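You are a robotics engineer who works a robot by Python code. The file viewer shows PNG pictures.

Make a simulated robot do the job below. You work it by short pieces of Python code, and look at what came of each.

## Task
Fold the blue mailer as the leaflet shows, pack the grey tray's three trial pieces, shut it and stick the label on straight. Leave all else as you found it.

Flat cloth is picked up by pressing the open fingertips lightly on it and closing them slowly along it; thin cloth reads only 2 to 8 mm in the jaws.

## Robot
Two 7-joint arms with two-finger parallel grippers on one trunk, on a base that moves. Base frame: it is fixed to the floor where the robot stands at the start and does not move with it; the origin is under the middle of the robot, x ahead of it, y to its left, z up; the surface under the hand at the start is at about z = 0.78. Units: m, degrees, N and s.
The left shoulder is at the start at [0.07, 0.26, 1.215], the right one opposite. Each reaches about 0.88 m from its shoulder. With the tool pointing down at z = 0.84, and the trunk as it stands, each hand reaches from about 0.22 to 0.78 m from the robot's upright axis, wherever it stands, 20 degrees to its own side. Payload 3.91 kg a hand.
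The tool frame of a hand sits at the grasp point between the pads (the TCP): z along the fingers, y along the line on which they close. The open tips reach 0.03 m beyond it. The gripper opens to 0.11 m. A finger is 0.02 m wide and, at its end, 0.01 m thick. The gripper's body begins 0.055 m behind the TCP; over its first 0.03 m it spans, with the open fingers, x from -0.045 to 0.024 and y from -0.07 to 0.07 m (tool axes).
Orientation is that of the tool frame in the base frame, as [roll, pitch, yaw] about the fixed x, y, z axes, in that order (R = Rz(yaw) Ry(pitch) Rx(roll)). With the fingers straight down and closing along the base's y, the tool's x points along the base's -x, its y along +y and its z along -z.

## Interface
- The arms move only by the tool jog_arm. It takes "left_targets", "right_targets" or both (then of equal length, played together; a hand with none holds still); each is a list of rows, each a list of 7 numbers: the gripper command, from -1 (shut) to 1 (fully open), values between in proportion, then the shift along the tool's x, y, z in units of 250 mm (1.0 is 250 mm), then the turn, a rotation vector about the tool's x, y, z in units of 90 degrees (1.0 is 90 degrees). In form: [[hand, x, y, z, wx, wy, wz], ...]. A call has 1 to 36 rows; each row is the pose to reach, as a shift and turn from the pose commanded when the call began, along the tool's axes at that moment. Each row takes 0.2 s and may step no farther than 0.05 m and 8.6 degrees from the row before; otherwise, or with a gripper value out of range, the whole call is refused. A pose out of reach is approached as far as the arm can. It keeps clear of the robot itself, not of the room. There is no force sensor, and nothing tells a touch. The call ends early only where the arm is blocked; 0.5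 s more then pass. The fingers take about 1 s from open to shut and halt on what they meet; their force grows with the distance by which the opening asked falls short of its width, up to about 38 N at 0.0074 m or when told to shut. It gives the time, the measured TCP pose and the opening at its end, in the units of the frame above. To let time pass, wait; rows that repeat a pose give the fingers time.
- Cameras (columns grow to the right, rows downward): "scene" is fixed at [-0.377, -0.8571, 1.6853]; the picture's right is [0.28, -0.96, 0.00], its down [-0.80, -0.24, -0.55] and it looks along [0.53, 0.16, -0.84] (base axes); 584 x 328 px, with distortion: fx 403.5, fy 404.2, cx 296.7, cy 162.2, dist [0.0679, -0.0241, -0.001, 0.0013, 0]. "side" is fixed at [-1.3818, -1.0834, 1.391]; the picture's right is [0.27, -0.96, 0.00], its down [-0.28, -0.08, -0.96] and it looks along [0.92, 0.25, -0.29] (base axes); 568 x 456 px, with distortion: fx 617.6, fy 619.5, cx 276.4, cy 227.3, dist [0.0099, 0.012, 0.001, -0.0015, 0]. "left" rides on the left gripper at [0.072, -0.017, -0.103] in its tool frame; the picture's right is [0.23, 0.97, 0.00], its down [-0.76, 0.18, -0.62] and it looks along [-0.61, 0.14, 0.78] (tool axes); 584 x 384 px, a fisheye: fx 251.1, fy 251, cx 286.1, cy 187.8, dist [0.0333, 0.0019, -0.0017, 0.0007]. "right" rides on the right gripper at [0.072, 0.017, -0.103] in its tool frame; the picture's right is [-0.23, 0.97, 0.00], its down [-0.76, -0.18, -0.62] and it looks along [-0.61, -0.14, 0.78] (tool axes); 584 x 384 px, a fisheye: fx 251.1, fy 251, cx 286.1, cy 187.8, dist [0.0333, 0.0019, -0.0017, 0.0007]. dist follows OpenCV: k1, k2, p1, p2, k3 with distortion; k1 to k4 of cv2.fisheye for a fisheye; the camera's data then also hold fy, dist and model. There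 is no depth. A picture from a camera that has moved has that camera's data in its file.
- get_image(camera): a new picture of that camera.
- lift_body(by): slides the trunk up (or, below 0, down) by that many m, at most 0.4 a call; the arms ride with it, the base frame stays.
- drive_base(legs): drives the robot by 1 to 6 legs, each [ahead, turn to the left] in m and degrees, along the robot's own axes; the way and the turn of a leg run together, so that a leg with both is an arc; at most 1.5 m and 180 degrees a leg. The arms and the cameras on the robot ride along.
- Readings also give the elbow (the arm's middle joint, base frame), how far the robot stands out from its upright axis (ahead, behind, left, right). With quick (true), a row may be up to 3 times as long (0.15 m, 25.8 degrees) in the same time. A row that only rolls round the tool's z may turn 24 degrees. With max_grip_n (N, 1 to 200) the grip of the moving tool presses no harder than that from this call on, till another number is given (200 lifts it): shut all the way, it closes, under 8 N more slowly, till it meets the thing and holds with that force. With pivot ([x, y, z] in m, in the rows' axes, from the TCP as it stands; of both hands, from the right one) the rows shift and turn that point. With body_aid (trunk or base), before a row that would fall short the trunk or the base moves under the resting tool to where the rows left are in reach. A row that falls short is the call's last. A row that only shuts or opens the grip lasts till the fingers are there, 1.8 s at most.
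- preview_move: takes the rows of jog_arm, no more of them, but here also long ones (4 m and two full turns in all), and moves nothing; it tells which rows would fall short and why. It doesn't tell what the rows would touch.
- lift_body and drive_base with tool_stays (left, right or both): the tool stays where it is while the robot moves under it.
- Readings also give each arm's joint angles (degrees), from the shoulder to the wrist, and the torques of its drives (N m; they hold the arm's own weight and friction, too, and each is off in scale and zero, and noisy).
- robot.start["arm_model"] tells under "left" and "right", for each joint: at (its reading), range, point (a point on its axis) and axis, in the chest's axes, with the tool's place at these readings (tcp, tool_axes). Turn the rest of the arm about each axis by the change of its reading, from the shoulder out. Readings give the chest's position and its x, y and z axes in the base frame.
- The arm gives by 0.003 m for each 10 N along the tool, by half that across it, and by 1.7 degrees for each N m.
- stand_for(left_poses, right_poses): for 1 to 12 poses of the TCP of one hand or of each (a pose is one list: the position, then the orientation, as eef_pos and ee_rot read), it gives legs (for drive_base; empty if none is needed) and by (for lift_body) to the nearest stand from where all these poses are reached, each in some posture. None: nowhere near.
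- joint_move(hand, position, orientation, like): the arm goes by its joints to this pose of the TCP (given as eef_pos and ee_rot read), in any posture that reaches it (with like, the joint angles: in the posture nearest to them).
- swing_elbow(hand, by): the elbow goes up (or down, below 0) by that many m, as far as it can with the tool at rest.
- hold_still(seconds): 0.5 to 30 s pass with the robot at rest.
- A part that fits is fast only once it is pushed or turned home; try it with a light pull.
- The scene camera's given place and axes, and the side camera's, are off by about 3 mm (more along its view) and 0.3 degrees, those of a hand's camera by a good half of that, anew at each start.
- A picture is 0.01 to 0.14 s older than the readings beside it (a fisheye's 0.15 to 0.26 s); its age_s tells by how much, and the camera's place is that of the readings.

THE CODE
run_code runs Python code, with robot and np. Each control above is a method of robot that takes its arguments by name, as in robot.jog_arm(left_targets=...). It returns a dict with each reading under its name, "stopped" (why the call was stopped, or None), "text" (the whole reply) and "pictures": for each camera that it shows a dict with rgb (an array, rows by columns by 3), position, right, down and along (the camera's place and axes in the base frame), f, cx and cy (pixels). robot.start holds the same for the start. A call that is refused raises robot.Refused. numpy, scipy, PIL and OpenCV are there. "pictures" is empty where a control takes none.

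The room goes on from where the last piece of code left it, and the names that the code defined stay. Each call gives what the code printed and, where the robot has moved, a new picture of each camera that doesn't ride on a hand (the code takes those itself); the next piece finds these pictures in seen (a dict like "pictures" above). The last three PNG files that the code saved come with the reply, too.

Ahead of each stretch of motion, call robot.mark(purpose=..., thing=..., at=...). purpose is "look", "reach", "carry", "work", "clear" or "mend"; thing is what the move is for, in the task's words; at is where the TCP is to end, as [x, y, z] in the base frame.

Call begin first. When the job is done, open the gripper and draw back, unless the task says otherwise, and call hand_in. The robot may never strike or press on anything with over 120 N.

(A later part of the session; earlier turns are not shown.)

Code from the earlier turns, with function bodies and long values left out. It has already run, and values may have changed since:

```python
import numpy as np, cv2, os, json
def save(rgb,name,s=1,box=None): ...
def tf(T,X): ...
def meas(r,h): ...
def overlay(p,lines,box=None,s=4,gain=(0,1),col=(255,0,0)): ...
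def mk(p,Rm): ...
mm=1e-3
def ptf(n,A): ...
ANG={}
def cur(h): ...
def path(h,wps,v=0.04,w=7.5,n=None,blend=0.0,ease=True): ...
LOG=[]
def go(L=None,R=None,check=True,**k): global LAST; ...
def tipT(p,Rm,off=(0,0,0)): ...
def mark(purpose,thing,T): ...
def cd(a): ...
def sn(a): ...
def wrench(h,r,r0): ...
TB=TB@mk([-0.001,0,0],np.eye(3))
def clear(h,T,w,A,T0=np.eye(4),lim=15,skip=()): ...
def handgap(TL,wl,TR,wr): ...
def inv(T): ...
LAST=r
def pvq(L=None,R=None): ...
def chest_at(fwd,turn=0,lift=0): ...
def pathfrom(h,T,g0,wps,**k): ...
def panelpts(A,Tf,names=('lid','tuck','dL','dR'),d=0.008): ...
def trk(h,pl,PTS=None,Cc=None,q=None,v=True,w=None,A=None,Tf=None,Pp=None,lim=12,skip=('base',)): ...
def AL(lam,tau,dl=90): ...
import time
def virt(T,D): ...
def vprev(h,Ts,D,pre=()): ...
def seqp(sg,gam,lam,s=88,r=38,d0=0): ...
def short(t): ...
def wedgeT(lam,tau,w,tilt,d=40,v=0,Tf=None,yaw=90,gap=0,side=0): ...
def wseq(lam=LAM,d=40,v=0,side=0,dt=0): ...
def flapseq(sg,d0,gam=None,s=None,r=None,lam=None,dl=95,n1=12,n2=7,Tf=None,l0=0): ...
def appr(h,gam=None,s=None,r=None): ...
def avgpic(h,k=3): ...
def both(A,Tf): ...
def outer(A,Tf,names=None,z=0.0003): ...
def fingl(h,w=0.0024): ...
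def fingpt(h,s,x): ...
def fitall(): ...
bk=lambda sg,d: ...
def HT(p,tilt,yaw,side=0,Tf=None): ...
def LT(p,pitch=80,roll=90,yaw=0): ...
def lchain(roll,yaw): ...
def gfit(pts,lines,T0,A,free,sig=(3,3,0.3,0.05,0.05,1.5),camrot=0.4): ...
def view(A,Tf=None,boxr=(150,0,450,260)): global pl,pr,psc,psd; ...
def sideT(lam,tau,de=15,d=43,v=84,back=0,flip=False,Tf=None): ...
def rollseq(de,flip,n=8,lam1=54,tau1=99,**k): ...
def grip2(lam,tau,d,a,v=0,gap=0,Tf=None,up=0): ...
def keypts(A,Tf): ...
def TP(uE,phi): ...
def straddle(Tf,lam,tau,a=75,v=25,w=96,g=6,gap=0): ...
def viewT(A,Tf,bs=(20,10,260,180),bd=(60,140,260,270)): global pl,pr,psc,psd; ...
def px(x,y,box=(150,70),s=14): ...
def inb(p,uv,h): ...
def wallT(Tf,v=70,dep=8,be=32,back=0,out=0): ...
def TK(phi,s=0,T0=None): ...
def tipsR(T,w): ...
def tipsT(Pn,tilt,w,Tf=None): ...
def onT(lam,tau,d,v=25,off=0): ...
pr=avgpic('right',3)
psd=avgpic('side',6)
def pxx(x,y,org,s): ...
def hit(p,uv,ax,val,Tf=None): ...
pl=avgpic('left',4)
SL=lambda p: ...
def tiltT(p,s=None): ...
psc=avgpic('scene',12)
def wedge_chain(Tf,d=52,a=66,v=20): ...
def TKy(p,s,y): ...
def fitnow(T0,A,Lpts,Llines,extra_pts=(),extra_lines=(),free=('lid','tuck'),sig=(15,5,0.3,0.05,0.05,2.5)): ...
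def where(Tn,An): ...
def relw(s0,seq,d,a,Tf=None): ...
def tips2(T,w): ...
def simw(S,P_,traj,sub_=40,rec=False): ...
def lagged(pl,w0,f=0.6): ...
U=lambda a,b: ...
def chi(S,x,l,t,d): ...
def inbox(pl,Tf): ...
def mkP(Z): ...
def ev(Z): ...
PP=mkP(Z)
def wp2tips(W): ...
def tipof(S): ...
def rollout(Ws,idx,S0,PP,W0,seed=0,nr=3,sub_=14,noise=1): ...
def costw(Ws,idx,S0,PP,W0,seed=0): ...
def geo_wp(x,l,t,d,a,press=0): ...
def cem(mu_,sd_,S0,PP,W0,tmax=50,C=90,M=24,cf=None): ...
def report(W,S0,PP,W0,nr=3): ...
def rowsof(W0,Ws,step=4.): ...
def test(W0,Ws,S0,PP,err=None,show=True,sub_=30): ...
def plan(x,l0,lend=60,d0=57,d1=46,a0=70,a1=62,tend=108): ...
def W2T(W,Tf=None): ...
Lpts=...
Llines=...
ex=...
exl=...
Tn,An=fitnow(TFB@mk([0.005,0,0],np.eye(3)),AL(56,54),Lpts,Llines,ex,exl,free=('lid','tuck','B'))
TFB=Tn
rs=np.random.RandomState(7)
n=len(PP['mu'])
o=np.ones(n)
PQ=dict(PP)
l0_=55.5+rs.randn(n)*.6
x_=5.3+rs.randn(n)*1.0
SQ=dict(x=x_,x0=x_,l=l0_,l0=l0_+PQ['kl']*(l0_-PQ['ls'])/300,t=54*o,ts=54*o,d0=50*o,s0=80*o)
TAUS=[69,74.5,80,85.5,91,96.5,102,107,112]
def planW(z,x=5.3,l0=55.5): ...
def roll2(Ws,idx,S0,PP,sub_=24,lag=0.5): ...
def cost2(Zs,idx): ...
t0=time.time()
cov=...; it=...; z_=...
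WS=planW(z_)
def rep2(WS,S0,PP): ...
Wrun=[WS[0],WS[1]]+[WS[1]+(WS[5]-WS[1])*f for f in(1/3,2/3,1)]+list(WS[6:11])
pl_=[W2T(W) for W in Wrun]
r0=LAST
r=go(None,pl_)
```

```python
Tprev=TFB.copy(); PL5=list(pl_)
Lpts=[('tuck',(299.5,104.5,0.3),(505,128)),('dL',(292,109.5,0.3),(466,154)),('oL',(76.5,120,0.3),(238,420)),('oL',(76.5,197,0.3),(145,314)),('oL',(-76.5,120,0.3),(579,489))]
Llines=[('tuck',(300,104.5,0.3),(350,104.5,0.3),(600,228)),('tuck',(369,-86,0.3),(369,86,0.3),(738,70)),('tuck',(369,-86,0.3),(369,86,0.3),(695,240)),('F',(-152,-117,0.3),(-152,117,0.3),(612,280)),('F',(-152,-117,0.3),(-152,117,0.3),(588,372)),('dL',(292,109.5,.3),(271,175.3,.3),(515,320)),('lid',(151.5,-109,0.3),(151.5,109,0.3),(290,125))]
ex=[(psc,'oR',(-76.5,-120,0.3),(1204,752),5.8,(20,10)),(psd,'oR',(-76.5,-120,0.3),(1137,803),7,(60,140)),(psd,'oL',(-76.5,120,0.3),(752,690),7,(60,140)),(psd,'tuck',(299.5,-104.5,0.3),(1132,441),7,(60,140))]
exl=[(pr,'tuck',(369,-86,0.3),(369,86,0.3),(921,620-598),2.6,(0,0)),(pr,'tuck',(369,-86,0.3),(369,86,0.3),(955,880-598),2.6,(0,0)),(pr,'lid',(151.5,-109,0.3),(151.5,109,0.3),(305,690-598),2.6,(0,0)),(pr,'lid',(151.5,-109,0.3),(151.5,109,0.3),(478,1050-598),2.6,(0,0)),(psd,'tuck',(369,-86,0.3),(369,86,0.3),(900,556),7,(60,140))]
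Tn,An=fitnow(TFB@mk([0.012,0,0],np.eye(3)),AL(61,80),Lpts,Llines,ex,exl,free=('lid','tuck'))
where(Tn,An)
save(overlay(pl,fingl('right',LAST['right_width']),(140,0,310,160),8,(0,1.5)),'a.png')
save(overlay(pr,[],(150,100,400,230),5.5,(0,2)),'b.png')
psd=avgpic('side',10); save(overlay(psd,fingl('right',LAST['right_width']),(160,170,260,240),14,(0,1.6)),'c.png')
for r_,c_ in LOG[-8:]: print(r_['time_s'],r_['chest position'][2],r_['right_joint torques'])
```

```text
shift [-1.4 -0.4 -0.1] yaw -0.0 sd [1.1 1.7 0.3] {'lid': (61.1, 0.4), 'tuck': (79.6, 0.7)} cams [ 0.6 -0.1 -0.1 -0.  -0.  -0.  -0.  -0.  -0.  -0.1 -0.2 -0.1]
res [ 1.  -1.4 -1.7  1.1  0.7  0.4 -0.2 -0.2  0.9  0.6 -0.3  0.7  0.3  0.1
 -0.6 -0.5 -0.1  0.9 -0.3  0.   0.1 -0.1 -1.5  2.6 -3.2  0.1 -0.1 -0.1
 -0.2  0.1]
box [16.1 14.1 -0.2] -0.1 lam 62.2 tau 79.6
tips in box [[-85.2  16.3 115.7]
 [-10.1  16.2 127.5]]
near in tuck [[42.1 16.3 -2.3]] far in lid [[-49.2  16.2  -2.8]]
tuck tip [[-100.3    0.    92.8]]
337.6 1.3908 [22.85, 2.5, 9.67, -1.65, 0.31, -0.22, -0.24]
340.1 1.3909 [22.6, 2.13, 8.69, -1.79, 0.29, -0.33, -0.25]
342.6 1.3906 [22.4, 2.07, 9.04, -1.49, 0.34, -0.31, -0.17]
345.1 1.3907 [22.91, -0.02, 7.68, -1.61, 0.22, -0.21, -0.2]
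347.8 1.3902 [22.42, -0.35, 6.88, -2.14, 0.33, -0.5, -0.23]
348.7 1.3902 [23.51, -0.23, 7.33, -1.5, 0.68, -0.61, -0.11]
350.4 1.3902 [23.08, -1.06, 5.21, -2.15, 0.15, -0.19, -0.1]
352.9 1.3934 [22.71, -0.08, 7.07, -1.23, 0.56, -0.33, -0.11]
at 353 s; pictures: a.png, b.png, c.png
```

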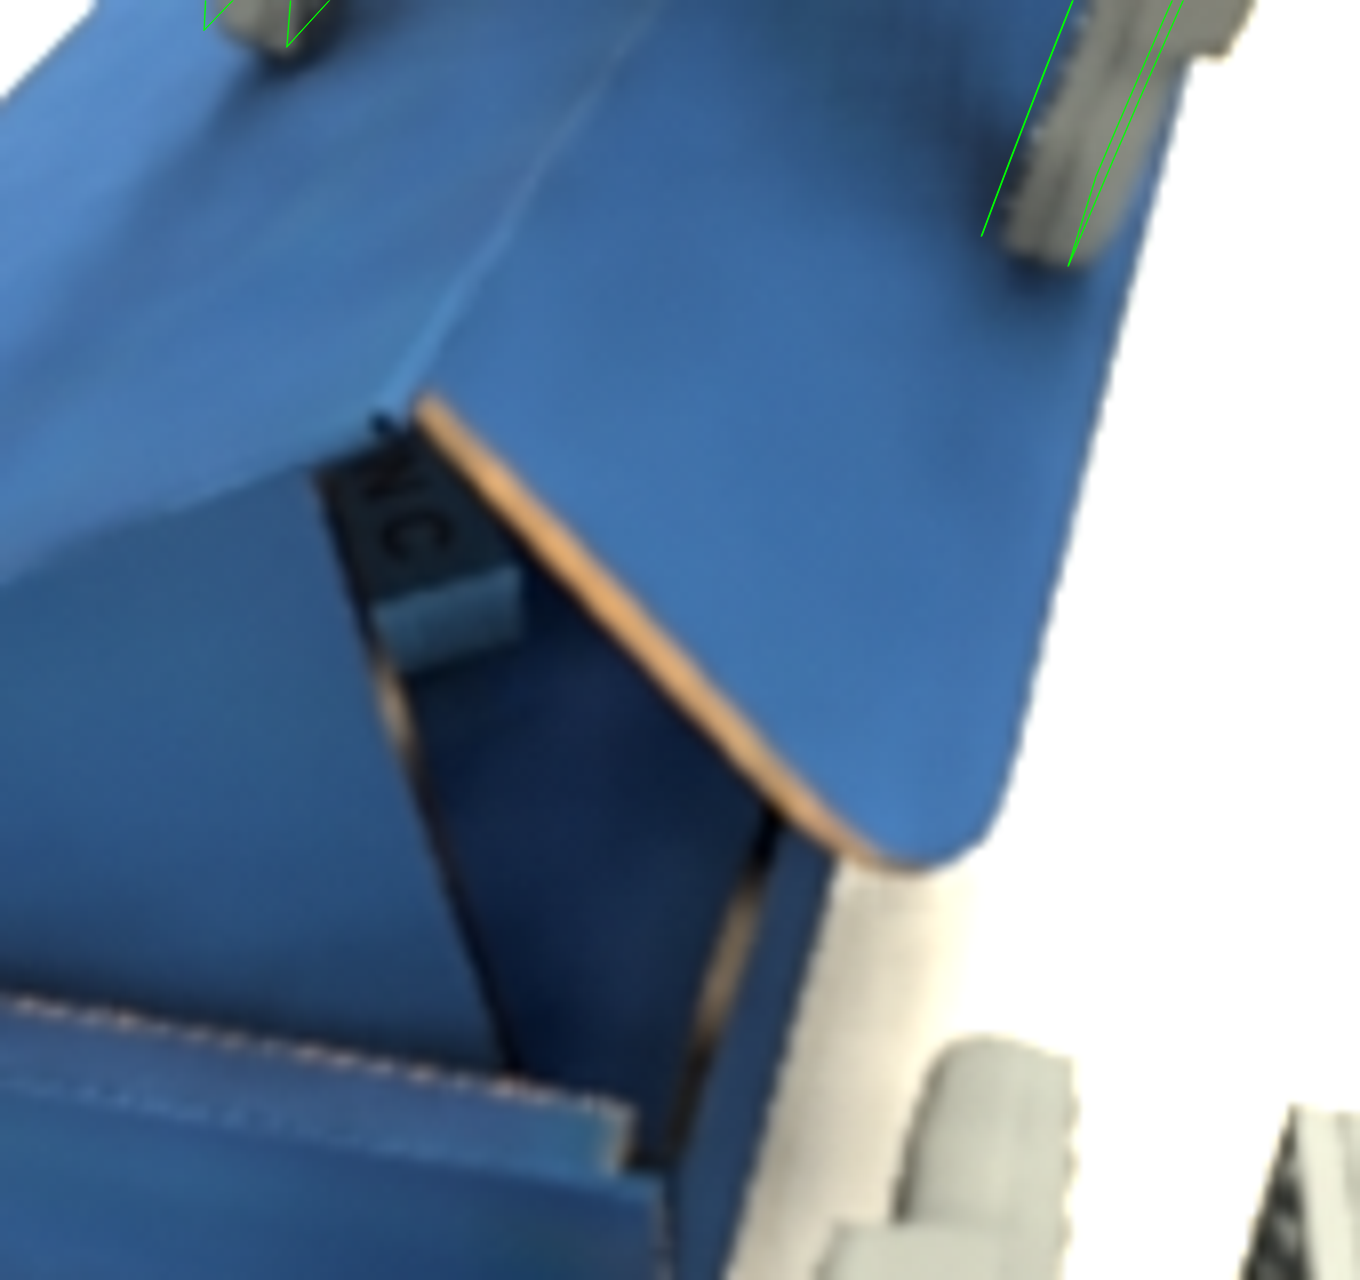

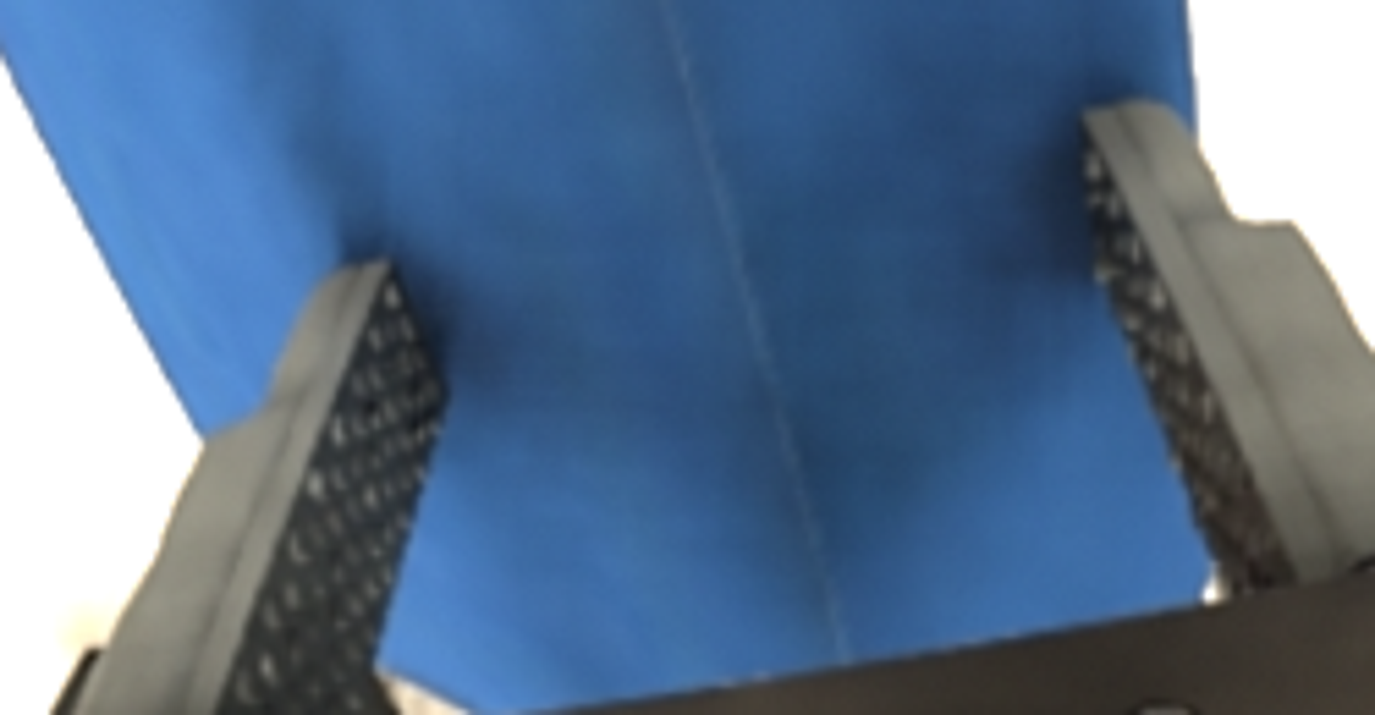

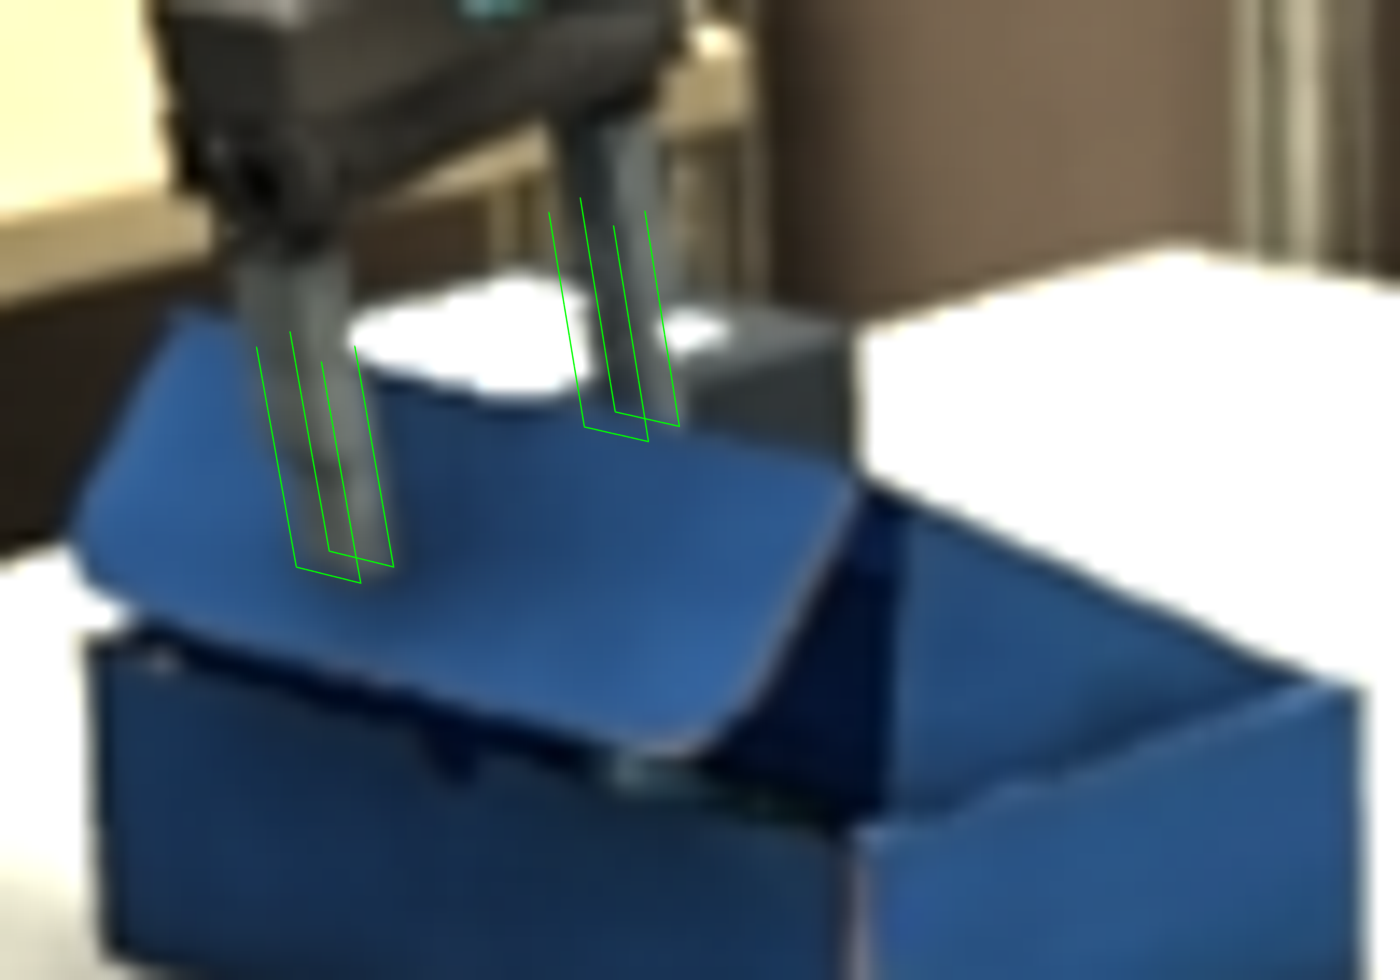

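```python
TFB=Tn; ANG.update(An)
def rimT(Tf,u=-73.5,v=114.5,h=80,be=15):
    z=np.array([0,-cd(be),-sn(be)]); x=np.array([0,-sn(be),cd(be)])
    return Tf@tipT([u,v,h],np.c_[x,np.cross(z,x),z],(-10,0,0))
Tq=TFB@mk([0.004,0,0],np.eye(3))
for be in(12,16,20):
    ch=[(rimT(Tq,v=128,h=94,be=be),0),(rimT(Tq,h=88,be=be),0),(rimT(Tq,h=73,be=be),0)]
    print(be,short(pvq(ch,None)),[clear('left',rimT(Tq,be=be),0,AL(l,t),Tq,lim=9) for l,t in((56,54),(57,100),(66,108))])
    trk('left',pathfrom('left',cur('left'),0.014,ch)[-1:],PTS=panelpts(AL(56,50),Tq),A=AL(56,50),lim=-50)
# the model with the box held
rs=np.random.RandomState(11); n=600; o=np.ones(n); U=lambda a,b:rs.uniform(a,b,n)
PA=dict(mu=U(.25,.7),mt=.5*o,W=30*o,kc=U(3,6),kt=U(5,8),Mf=U(45,130),on=rs.randn(n)*1.5,of=0*o,oh=U(-1,3.5),ofh=0*o); PA['kl']=PA['kt']*U(.8,1.2); l0_=55.5+rs.randn(n)*.6; PA['ls']=l0_-PA['Mf']/PA['kl']*U(.85,1)
SA=dict(x=0*o,x0=0*o,l=l0_,l0=l0_+PA['kl']*(l0_-PA['ls'])/300,t=54*o,ts=54*o,d0=50*o,s0=80*o)
def nearW(x,l,t,d,tl,w=100): g=geo_wp(x,l,t,d,60); return np.array([g[0],g[1],tl,w])
WA=np.array([nearW(0,55.5,50,56,0)]+[nearW(0,l,t,d,tl) for l,t,d,tl in[(55.5,56,56,0),(56,63,56,0),(56.3,70,55.5,1),(56.5,77,55,2),(56.5,84,54,3),(56.5,91,53,4),(56.5,98,52,5),(56.5,104,51,6),(57,110,50,7),(60,112,50,8),(63,111,50,10),(66,110,50,12)]])
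rep2(WA,SA,PA);
for vv in(60,70):
    Ts=[(tipsT([W[0],vv,W[1]],W[2],W[3],Tq),.1) for W in WA[::2]]; print(vv,short(pvq(None,Ts))); trk('right',Ts[::2],PTS=panelpts(AL(56,50),Tq),A=AL(56,50),lim=-50)
    print([handgap(rimT(Tq),0,T,w) for T,w in Ts])
```

```text
12 ok ['f+/F:2.3 f+/eFL:5.3 f+/oL:3.1 f+/sL:0.7 f+/iL:1.8 f-/F:3 f-/eFL:5.4 f-/oL:3.1 f-/sL:0.5 f-/iL:1.7 f-/dL:3.7', 'f+/F:2.3 f+/eFL:5.3 f+/oL:3.1 f+/sL:0.7 f+/iL:1.8 f-/F:3 f-/eFL:5.4 f-/oL:3.1 f-/sL:0.5 f-/iL:1.7 f-/dL:3.5', 'f+/F:2.3 f+/eFL:5.3 f+/oL:3.1 f+/sL:0.7 f+/iL:1.8 f-/F:3 f-/tuck:5.8 f-/eFL:5.4 f-/oL:3.1 f-/sL:0.5 f-/iL:1.7 f-/dL:5.6']
  [-53. 156.  89.] [  45.   12. -103.   18.   16.   75. -121.] e 0.0 m 16 lid 164 leaf 579  
16 ok ['f+/F:2.3 f+/eFL:5.3 f+/oL:3.5 f+/sL:0.9 f+/iL:1.8 f-/F:3 f-/eFL:5.4 f-/oL:3.5 f-/sL:0.7 f-/iL:1.7 f-/dL:3.5', 'f+/F:2.3 f+/eFL:5.3 f+/oL:3.5 f+/sL:0.9 f+/iL:1.8 f-/F:3 f-/eFL:5.4 f-/oL:3.5 f-/sL:0.7 f-/iL:1.7 f-/dL:3.3', 'f+/F:2.3 f+/tuck:8.7 f+/eFL:5.3 f+/oL:3.5 f+/sL:0.9 f+/iL:1.8 f-/F:3 f-/tuck:4.5 f-/eFL:5.4 f-/oL:3.5 f-/sL:0.7 f-/iL:1.7 f-/dL:5.5']
  [-53. 155.  91.] [  49.   18. -110.   32.   18.   64. -119.] e 0.0 m 30 lid 167 leaf 577  
20 ok ['f+/F:2.3 f+/eFL:5.3 f+/oL:4 f+/sL:1 f+/iL:1.8 f-/F:3 f-/eFL:5.4 f-/oL:4 f-/sL:0.9 f-/iL:1.7 f-/dL:3.5', 'f+/F:2.3 f+/tuck:8.1 f+/eFL:5.3 f+/oL:4 f+/sL:1 f+/iL:1.8 f-/F:3 f-/tuck:8.1 f-/eFL:5.4 f-/oL:4 f-/sL:0.9 f-/iL:1.7 f-/dL:3.2', 'f+/F:2.3 f+/tuck:8 f+/eFL:5.3 f+/oL:4 f+/sL:1 f+/iL:1.8 f-/F:3 f-/tuck:3.2 f-/eFL:5.4 f-/oL:4 f-/sL:0.9 f-/iL:1.7 f-/dL:5.4']
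  [-53. 153.  92.] [  52.   20. -115.   40.   16.   57. -119.] e 0.0 m 32 lid 161 leaf 575  
[-99.6 142.8   0.  100. ] x 0/0/0 l 55/55/56 t 54/55/58 d 52/56/59 a 48/49/50 Nl 0/0/0 u -114/-113/-111 h 135/137/139
[-97.4 135.    0.  100. ] x 0/0/0 l 55/56/57 t 59/62/65 d 52/56/59 a 54/55/56 Nl 0/0/0 u -112/-110/-108 h 126/128/131
[-93.8 128.5   1.  100. ] x 0/0/0 l 55/56/57 t 66/69/71 d 52/56/59 a 60/61/62 Nl 0/0/0 u -108/-106/-103 h 118/120/123
[-89.4 122.9   2.  100. ] x 0/0/0 l 55/56/57 t 73/76/78 d 52/55/59 a 65/66/68 Nl 0/0/0 u -103/-100/-98 h 111/114/116
[-84.  118.9   3.  100. ] x 0/0/0 l 55/56/57 t 80/83/85 d 51/55/58 a 71/72/73 Nl 0/0/0 u -97/-94/-92 h 105/109/111
[-78.3 115.7   4.  100. ] x 0/0/0 l 54/55/57 t 88/90/92 d 51/55/58 a 76/77/79 Nl 0/0/0 u -90/-88/-85 h 101/104/107
[-72.3 113.3   5.  100. ] x 0/0/0 l 54/55/56 t 94/97/99 d 51/55/58 a 81/83/84 Nl 0/0/0 u -83/-80/-78 h 98/101/104
[-67.  111.9   6.  100. ] x 0/0/0 l 54/55/56 t 100/103/105 d 51/55/58 a 85/86/88 Nl 0/0/0 u -77/-74/-72 h 96/99/103
[-62. 110.   7. 100.] x 0/0/0 l 53/55/56 t 105/108/110 d 52/55/58 a 89/90/92 Nl 0/0/0 u -71/-68/-65 h 94/97/101
[-61.8 102.5   8.  100. ] x 0/0/0 l 56/57/59 t 107/110/112 d 52/55/59 a 93/94/96 Nl 0/0/0 u -70/-67/-64 h 86/90/93
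[-63.8  95.4  10.  100. ] x 0/0/0 l 59/60/62 t 107/109/111 d 52/56/60 a 94/95/96 Nl 0/0/0 u -71/-68/-65 h 80/83/87
[-65.4  88.2  12.  100. ] x 0/0/0 l 61/63/65 t 106/108/111 d 52/56/61 a 94/95/96 Nl 0/0/0 u -72/-69/-66 h 72/76/81
[-65.4  88.2  12.  100. ] x 0/0/0 l 61/63/65 t 106/108/111 d 52/56/61 a 94/95/96 Nl 0/0/0 u -72/-69/-66 h 72/76/81
hits 0.0016666666666666668
60 ok
  [-31.  74. 178.] [  80.  -19. -124.   38.  -62.   17.   65.] e 0.0 m 4 lid 168 leaf 445  
  [-21.  74. 154.] [  76.  -23. -129.   29.  -59.   19.   62.] e 0.0 m 0 lid 144 leaf 442  
  [ -0.  74. 147.] [  74.  -23. -136.   24.  -54.   22.   65.] e 21.6 m 0 lid 133 leaf 420  
  [ -3.  74. 128.] [  74.  -20. -129.   34.  -53.    6.   66.] e 0.0 m 3 lid 113 leaf 437  
[65, 55, 46, 42, 41, 39, 39]
70 ok
  [-31.  84. 178.] [  79.  -22. -126.   34.  -63.   19.   64.] e 0.0 m 1 lid 168 leaf 456  
  [-21.  84. 154.] [  76.  -23. -135.   27.  -57.   24.   65.] e 27.5 m 0 lid 141 leaf 428  
  [ -0.  84. 147.] [  75.  -23. -144.   25.  -50.   27.   71.] e 45.7 m 0 lid 132 leaf 409  
  [ -3.  84. 128.] [  74.  -23. -138.   33.  -49.   12.   72.] e 5.8 m 0 lid 112 leaf 442  
[60, 48, 38, 33, 32, 29, 29]
at 353 s; pictures: scene, side
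```

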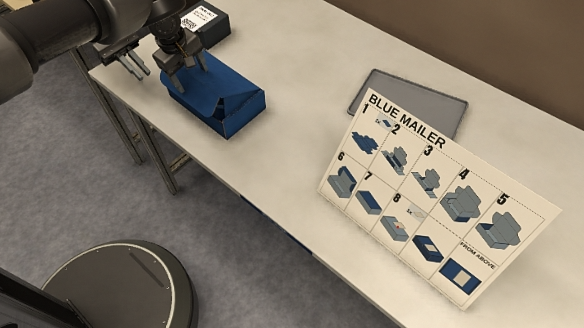

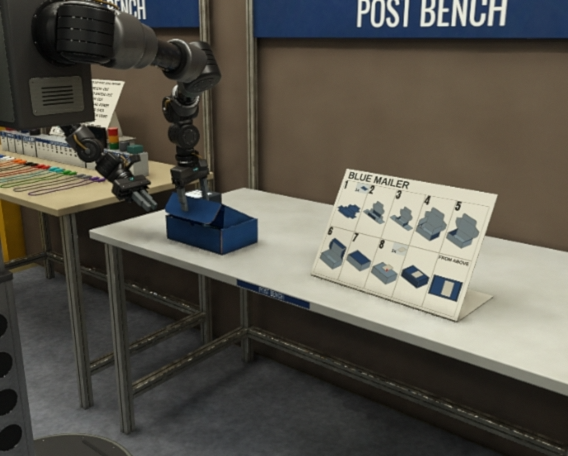

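```python
SEQ=[(55.5,56,55,10),(56,63,55,10),(56.5,70,54.5,10.5),(57,77,54,11),(57.3,84,53,12),(57.5,91,52,13),(57.5,98,51,14),(57.7,104,50,15),(58.5,110,49,16),(62,112,48,17),(65,111,48,18),(68,109,47,19)]
WA=np.array([nearW(0,55.5,50,55,10,80)]+[nearW(0,l,t,d,tl,80) for l,t,d,tl in SEQ])
rep2(WA,SA,PA);
for lift in(0,-0.1):
  Cc,D=chest_at(0,0,lift)
  for vv in(62,):
    Ts=[(tipsT([W[0],vv,W[1]],W[2],W[3],Tq),.08) for W in WA[::2]]; trk('right',Ts,PTS=panelpts(AL(56,50),Tq),A=AL(56,50),lim=-50,Cc=Cc)
    print([handgap(rimT(Tq,be=17),0,T,w) for T,w in Ts])
    trk('left',[(rimT(Tq,be=17),0)]*3,PTS=panelpts(AL(56,50),Tq),A=AL(56,50),lim=-50,Cc=Cc)
```

```text
[-98.6 143.1  10.   80. ] x 0/0/0 l 55/55/56 t 54/55/58 d 51/55/58 a 23/24/25 Nl 0/0/0 u -114/-113/-111 h 135/137/139
[-96.5 135.5  10.   80. ] x 0/0/0 l 55/56/57 t 59/62/65 d 51/55/58 a 29/30/31 Nl 0/0/0 u -112/-110/-108 h 126/128/131
[-93.2 128.5  10.5  80. ] x 0/0/0 l 55/56/57 t 67/69/71 d 51/55/58 a 35/36/38 Nl 0/0/0 u -108/-106/-104 h 117/120/123
[-89.1 122.2  11.   80. ] x 0/0/0 l 56/56/57 t 74/76/78 d 51/55/57 a 42/43/44 Nl 0/0/1 u -103/-101/-99 h 109/112/115
[-84.  117.5  12.   80. ] x 0/0/0 l 56/56/57 t 81/83/85 d 51/54/57 a 47/49/50 Nl 0/0/1 u -97/-94/-93 h 103/106/109
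[-78.4 113.9  13.   80. ] x 0/0/0 l 55/56/57 t 88/90/92 d 51/54/57 a 53/54/55 Nl 0/0/0 u -90/-88/-86 h 99/102/105
[-72.5 111.6  14.   80. ] x 0/0/0 l 55/56/57 t 95/97/99 d 51/54/57 a 58/59/60 Nl 0/0/0 u -83/-81/-79 h 96/99/102
[-67.4 109.9  15.   80. ] x 0/0/0 l 55/56/57 t 100/103/105 d 51/54/57 a 62/63/65 Nl 0/0/0 u -77/-75/-72 h 93/97/100
[-62.6 107.4  16.   80. ] x 0/0/0 l 55/56/57 t 106/108/110 d 51/55/57 a 66/68/69 Nl 0/0/0 u -71/-68/-66 h 91/94/97
[-62.4  99.6  17.   80. ] x 0/0/0 l 57/59/60 t 107/110/112 d 51/55/58 a 70/71/73 Nl 0/0/0 u -70/-67/-64 h 83/87/90
[-64.2  92.5  18.   80. ] x 0/0/0 l 60/62/63 t 107/109/111 d 51/55/59 a 72/73/74 Nl 0/0/0 u -71/-68/-65 h 76/79/84
[-66.4  86.3  19.   80. ] x 0/0/0 l 62/64/66 t 105/107/110 d 51/55/59 a 72/73/74 Nl 0/0/4 u -73/-70/-67 h 70/73/78
[-66.4  86.3  19.   80. ] x 0/0/0 l 62/64/66 t 105/107/110 d 51/55/59 a 72/73/74 Nl 0/0/4 u -73/-70/-67 h 70/73/78
hits 0.0016666666666666668
  [-46.  76. 185.] [  83.  -13. -119.   61.  -60.   -3.   77.] e 0.0 m 10 lid 178 leaf 421  
  [-42.  76. 172.] [  81.  -14. -120.   57.  -59.   -3.   75.] e 0.0 m 9 lid 164 leaf 420  
  [-36.  76. 159.] [  79.  -14. -120.   54.  -58.   -4.   73.] e 0.0 m 9 lid 150 leaf 420  
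  [-26.  76. 152.] [  78.  -15. -121.   51.  -57.   -5.   71.] e 0.0 m 8 lid 141 leaf 421  
  [-17.  76. 149.] [  77.  -15. -121.   49.  -56.   -7.   70.] e 0.0 m 8 lid 136 leaf 421  
  [-13.  76. 140.] [  75.  -15. -121.   48.  -54.   -9.   69.] e 0.0 m 8 lid 126 leaf 420  
  [-18.  76. 127.] [  74.  -15. -121.   50.  -53.  -14.   70.] e 0.0 m 8 lid 115 leaf 416  
[64, 53, 44, 39, 38, 37, 37]
  [-53. 154.  98.] [  51.   20. -112.   38.   18.   60. -119.] e 0.0 m 35 lid 166 leaf 577  
  [-53. 154.  98.] [  51.   20. -112.   38.   18.   60. -119.] e 0.0 m 35 lid 166 leaf 577  
  [-53. 154.  98.] [  51.   20. -112.   38.   17.   60. -119.] e 0.0 m 35 lid 166 leaf 577  
  [-46.  76. 185.] [  94.  -10. -113.   71.  -68.    1.   83.] e 0.0 m 13 lid 178 leaf 389  
  [-42.  76. 172.] [  92.  -10. -114.   69.  -67.    0.   82.] e 0.0 m 13 lid 164 leaf 387  
  [-36.  76. 159.] [  91.  -11. -115.   67.  -65.   -1.   80.] e 0.0 m 12 lid 150 leaf 384  
  [-26.  76. 152.] [  90.  -11. -115.   65.  -64.   -3.   79.] e 0.0 m 12 lid 141 leaf 383  
  [-17.  76. 149.] [  89.  -12. -116.   64.  -63.   -5.   78.] e 0.0 m 11 lid 136 leaf 383  
  [-13.  76. 140.] [  88.  -12. -116.   64.  -62.   -7.   78.] e 0.0 m 11 lid 126 leaf 380  
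  [-18.  76. 127.] [  87.  -11. -117.   66.  -61.  -12.   80.] e 0.0 m 12 lid 115 leaf 376  
[64, 53, 44, 39, 38, 37, 37]
  [-53. 154.  98.] [  65.   32. -117.   68.   14.   45. -118.] e 0.0 m 30 lid 166 leaf 577  
  [-53. 154.  98.] [  65.   32. -117.   68.   13.   46. -118.] e 0.0 m 30 lid 166 leaf 577  
  [-53. 154.  98.] [  65.   32. -117.   68.   13.   46. -118.] e 0.0 m 30 lid 166 leaf 577
at 353 s; pictures: none, as the robot has not moved
```

```python
def W2Tv(W,v,Tf=None):
    Tf=TFB if Tf is None else Tf
    return tipsT([W[0],v,W[1]],W[2],W[3],Tf),W[3]*mm
Rp=[W2Tv(W,v) for W,v in[((-91,119,9.5,81),16),((-95,128,9.8,86),16),((-96,139,10,86),17),((-94,150,10.5,86),22),((-92,158,11,86),40),((-91,159,11,86),56),((-91,157,11,86),62)]]
LH_=rimT(Tq,v=119,h=91,be=17)
Lp=path('left',[(LH_,0.0)],n=len(Rp))
for T_,w_ in Lp: print(clear('left',T_,w_,AL(58,65),Tq,lim=12))
mark('mend','front left corner of the blue mailer',LH_)
r=go(Lp,Rp)
viewT(AL(55.5,54),Tq)
save(np.hstack([overlay(pl,outer(AL(55.5,54),Tq,('base','oL','sL','dL','lid','F','tuck')),(130,40,370,260),5,(0,1.5))]),'b.png')
```

```text
f-/sL:11.5 f-/dL:11.8
f+/sL:10.9 f-/sL:10.9 f-/dL:8.2
preview: every row is in reach
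t 354.7 stopped None chest z 1.3934
  left cmd [-53.3 158.9 109.1] err [-0.6  0.9 -1. ] rot [0.1 0.3 0.1] w 0.0 q [  53.   23. -113.   44.   16.   58. -119.]
  right cmd [-38.6  76.1 194.4] err [-0.1  1.7  0.5] rot [-0.2  0.4 -0.3] w 0.0857 q [  84.  -13. -118.   60.  -61.   -3.   77.]
at 355 s; pictures: scene, side, a.png, c.png, b.png
```

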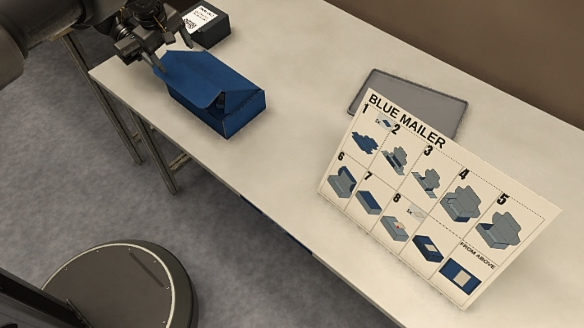

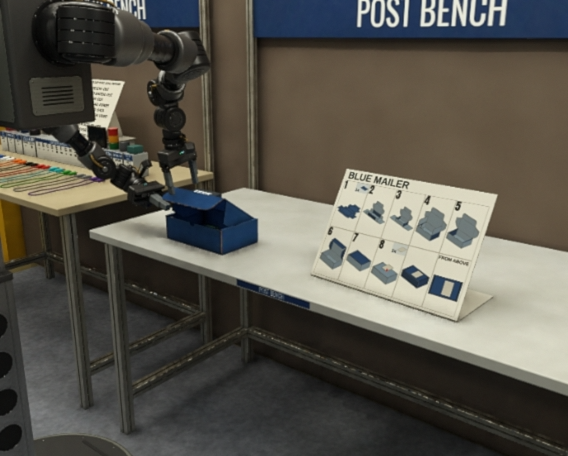

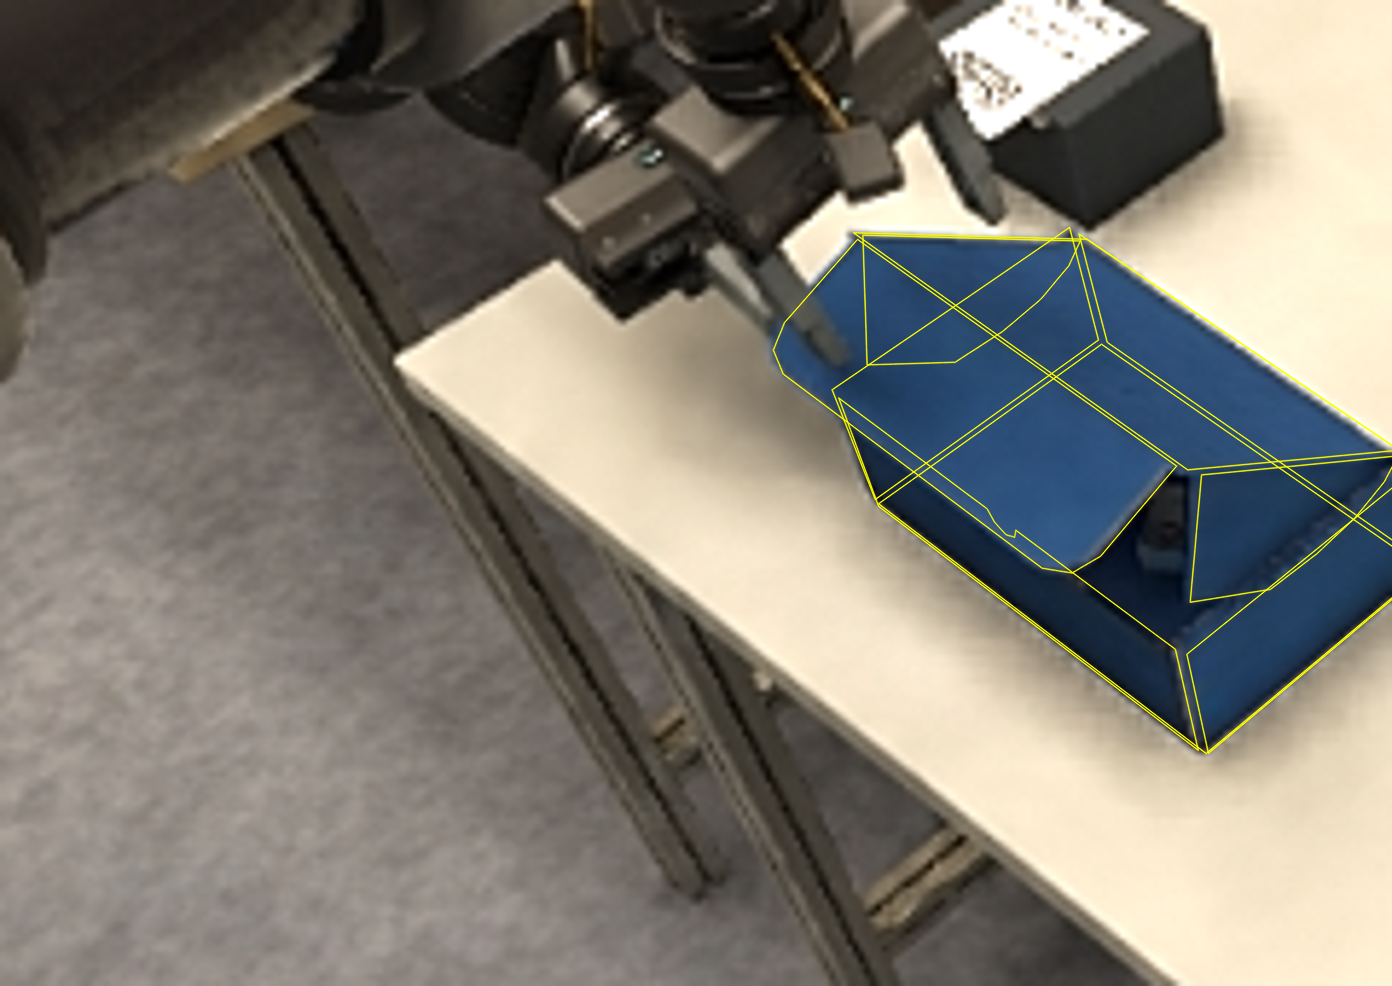

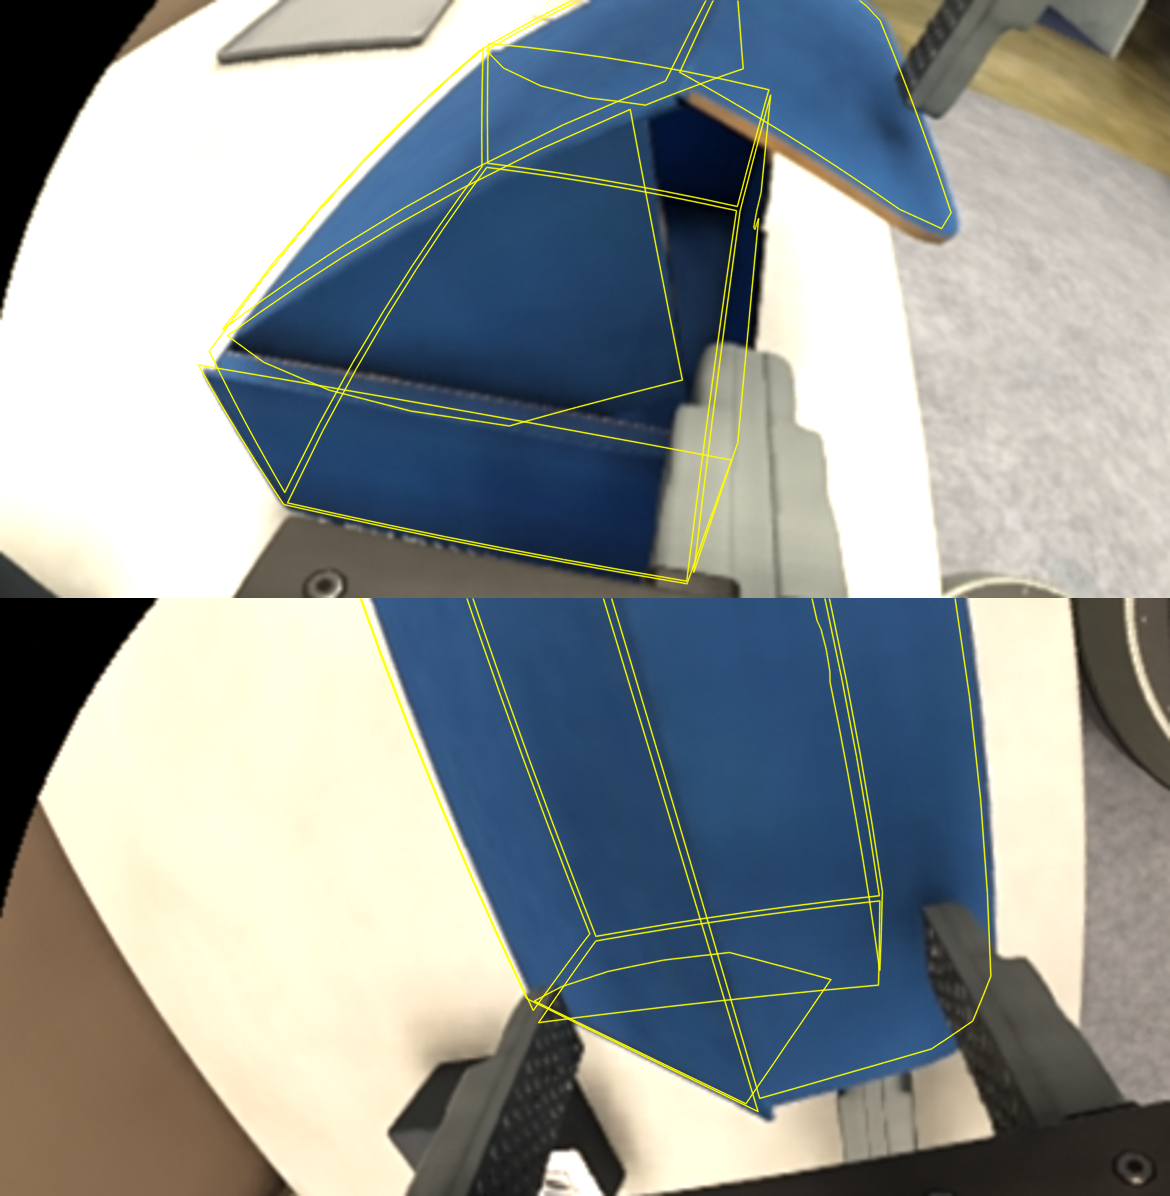

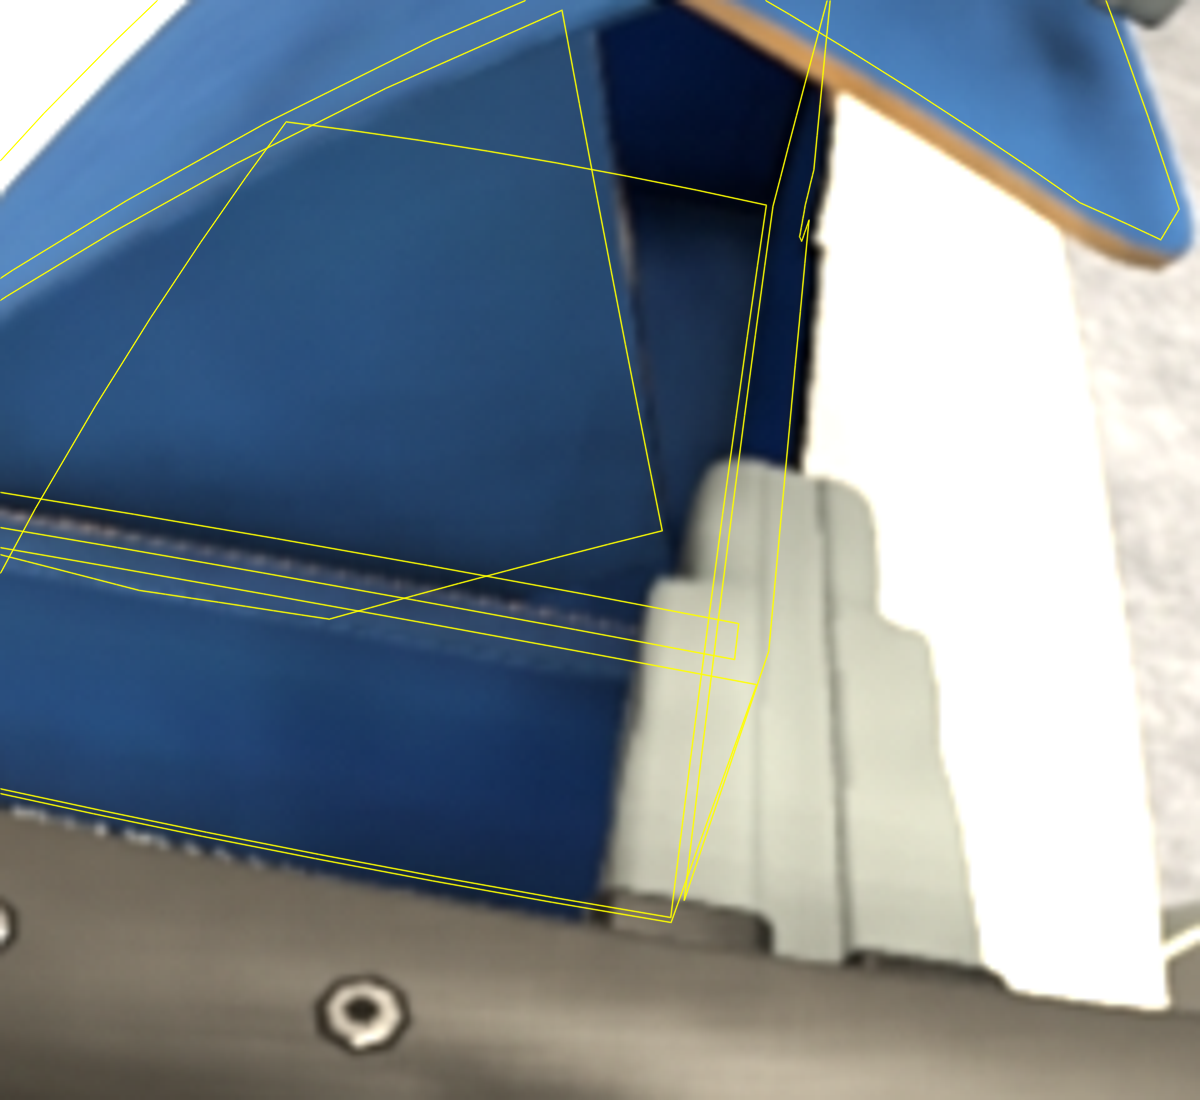

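```python
Lpts=[('tuck',(299.5,104.5,0.3),(692,92)),('dL',(292,109.5,0.3),(648,121)),('oL',(76.5,120,0.3),(286,508)),('oL',(76.5,197,0.3),(203,370))]
Llines=[('tuck',(300,104.5,0.3),(350,104.5,0.3),(850,185)),('tuck',(369,-86,0.3),(369,86,0.3),(935,150)),('F',(-152,-117,0.3),(-152,117,0.3),(773,165)),('F',(-152,-117,0.3),(-152,117,0.3),(757,340)),('dL',(292,109.5,.3),(271,175.3,.3),(680,370)),('oL',(-76,120,0.3),(76,120,0.3),(620,576))]
ex=[(psc,'oR',(-76.5,-120,0.3),(1204,752),5.8,(20,10)),(pr,'lid',(299.5,109.5,0.3),(768,1120-598),2.6,(0,0))]
exl=[(pr,'tuck',(369,-86,0.3),(369,86,0.3),(966,620-598),2.6,(0,0)),(pr,'tuck',(369,-86,0.3),(369,86,0.3),(995,900-598),2.6,(0,0)),(pr,'lid',(151.5,-109,0.3),(151.5,109,0.3),(380,620-598),2.6,(0,0)),(pr,'lid',(151.5,-109,0.3),(151.5,109,0.3),(520,970-598),2.6,(0,0)),(pr,'tuck',(300,104.5,0.3),(350,104.5,0.3),(900,1070-598),2.6,(0,0))]
Tn,An=fitnow(Tq,AL(55.5,54),Lpts,Llines,ex,exl,free=('lid','tuck'))
where(Tn,An)
O_=(130,40)
for nm,xy in[('rim in',(300,565)),('rim in',(600,622)),('rim out',(300,628)),('rim out',(600,680))]: print(nm,[hit(pl,pxx(*xy,O_,5),2,h,Tn) for h in(78,80)])
print('wall',[hit(pl,pxx(*xy,O_,5),2,77.7,Tn) for xy in((833,130),(804,460))])
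Tm_=inv(TB@Tn)@meas(LAST,'left'); print('tip corners',(tf(Tm_,np.array([[-.01,0,.03],[.01,0,.03]]))*1e3).round(1))
```

```text
shift [-1.4  2.9 -0.1] yaw -0.1 sd [1.3 1.1 0.4] {'lid': (55.0, 0.3), 'tuck': (54.7, 0.9)} cams [-0.  -0.4 -0.3  0.  -0.  -0.   0.3 -0.2 -0.5]
res [ 0.5 -2.5 -2.   0.7  0.8  0.4 -0.9 -0.7 -0.3 -0.1  0.3 -0.2 -0.1 -0.4
 -0.2 -0.2  2.3  0.9  1.1  0.1 -1.1 -0.8  0.4]
box [18.8 17.  -0.3] -0.1 lam 56.0 tau 54.7
tips in box [[-94.   60.7 157.9]
 [ -9.7  60.4 173.6]]
near in tuck [[ 44.1  60.7 -12.6]] far in lid [[-23.7  60.4 -30.7]]
tuck tip [[-113.3    0.   137.1]]
rim in [array([-13. , 114.3,  78. ]), array([-13.6, 115.9,  80. ])]
rim in [array([-53.9, 114.7,  78. ]), array([-53.9, 116.3,  80. ])]
rim out [array([-16.1, 124.4,  78. ]), array([-16.7, 125.9,  80. ])]
rim out [array([-55.3, 124. ,  78. ]), array([-55.3, 125.4,  80. ])]
wall [array([-79.8, -32.6,  77.7]), array([-79.3,  75.5,  77.7])]
tip corners [[-72.9 116.9  90.1]
 [-72.8 111.  109.2]]
at 355 s; pictures: none, as the robot has not moved
```

```python
TFB=Tn.copy(); TFB[2,3]=0; ANG.update(An)
L0_=cur('left'); sh_=lambda T,d:mk(np.array(d)*mm,np.eye(3))@T
Lp=[(sh_(L0_,d),0.0) for d in((-1.2,-1.2,-5),(-1.6,-1.5,-10),(-1.6,-1.5,-13),(-1.6,-1.5,-15.5))]
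RVL=61
RH1=W2Tv(nearW(0,56,50,52,11,86)+[0,1,0,0],RVL)
Rp=path('right',[RH1],n=4)
r0=LAST; plA=pl
mark('work','front left corner of the blue mailer',Lp[-1][0])
r=go(Lp,Rp); print(wrench('left',r,r0))
viewT(ANG,TFB)
save(np.hstack([overlay(pl,outer(ANG,TFB,('base','oL','sL','dL','lid','F','tuck')),(130,40,370,260),5,(0,1.5))]),'b.png')
Tm_=inv(TB@TFB)@meas(LAST,'left'); print('tip corners',(tf(Tm_,np.array([[-.01,0,.03],[.01,0,.03]]))*1e3).round(1))
```

```text
preview: every row is in reach
t 356.0 stopped None chest z 1.3912
  left cmd [-54.9 157.4  93.6] err [0.4 0.5 2.8] rot [-0.2  0.1  0.2] w 0.0 q [  51.   21. -112.   39.   16.   60. -120.]
  right cmd [-42.9  78.1 186.5] err [0.7 1.9 0.2] rot [-0.1  0.2 -0.2] w 0.0857 q [  82.  -13. -117.   60.  -62.   -5.   76.]
(array([-1.5,  0.1, -4.8]), array([ 0.3 , -0.1 ,  0.22]))
tip corners [[-73.5 114.9  78.2]
 [-73.4 109.1  97.4]]
at 356 s; pictures: scene, side, a.png, c.png, b.png
```

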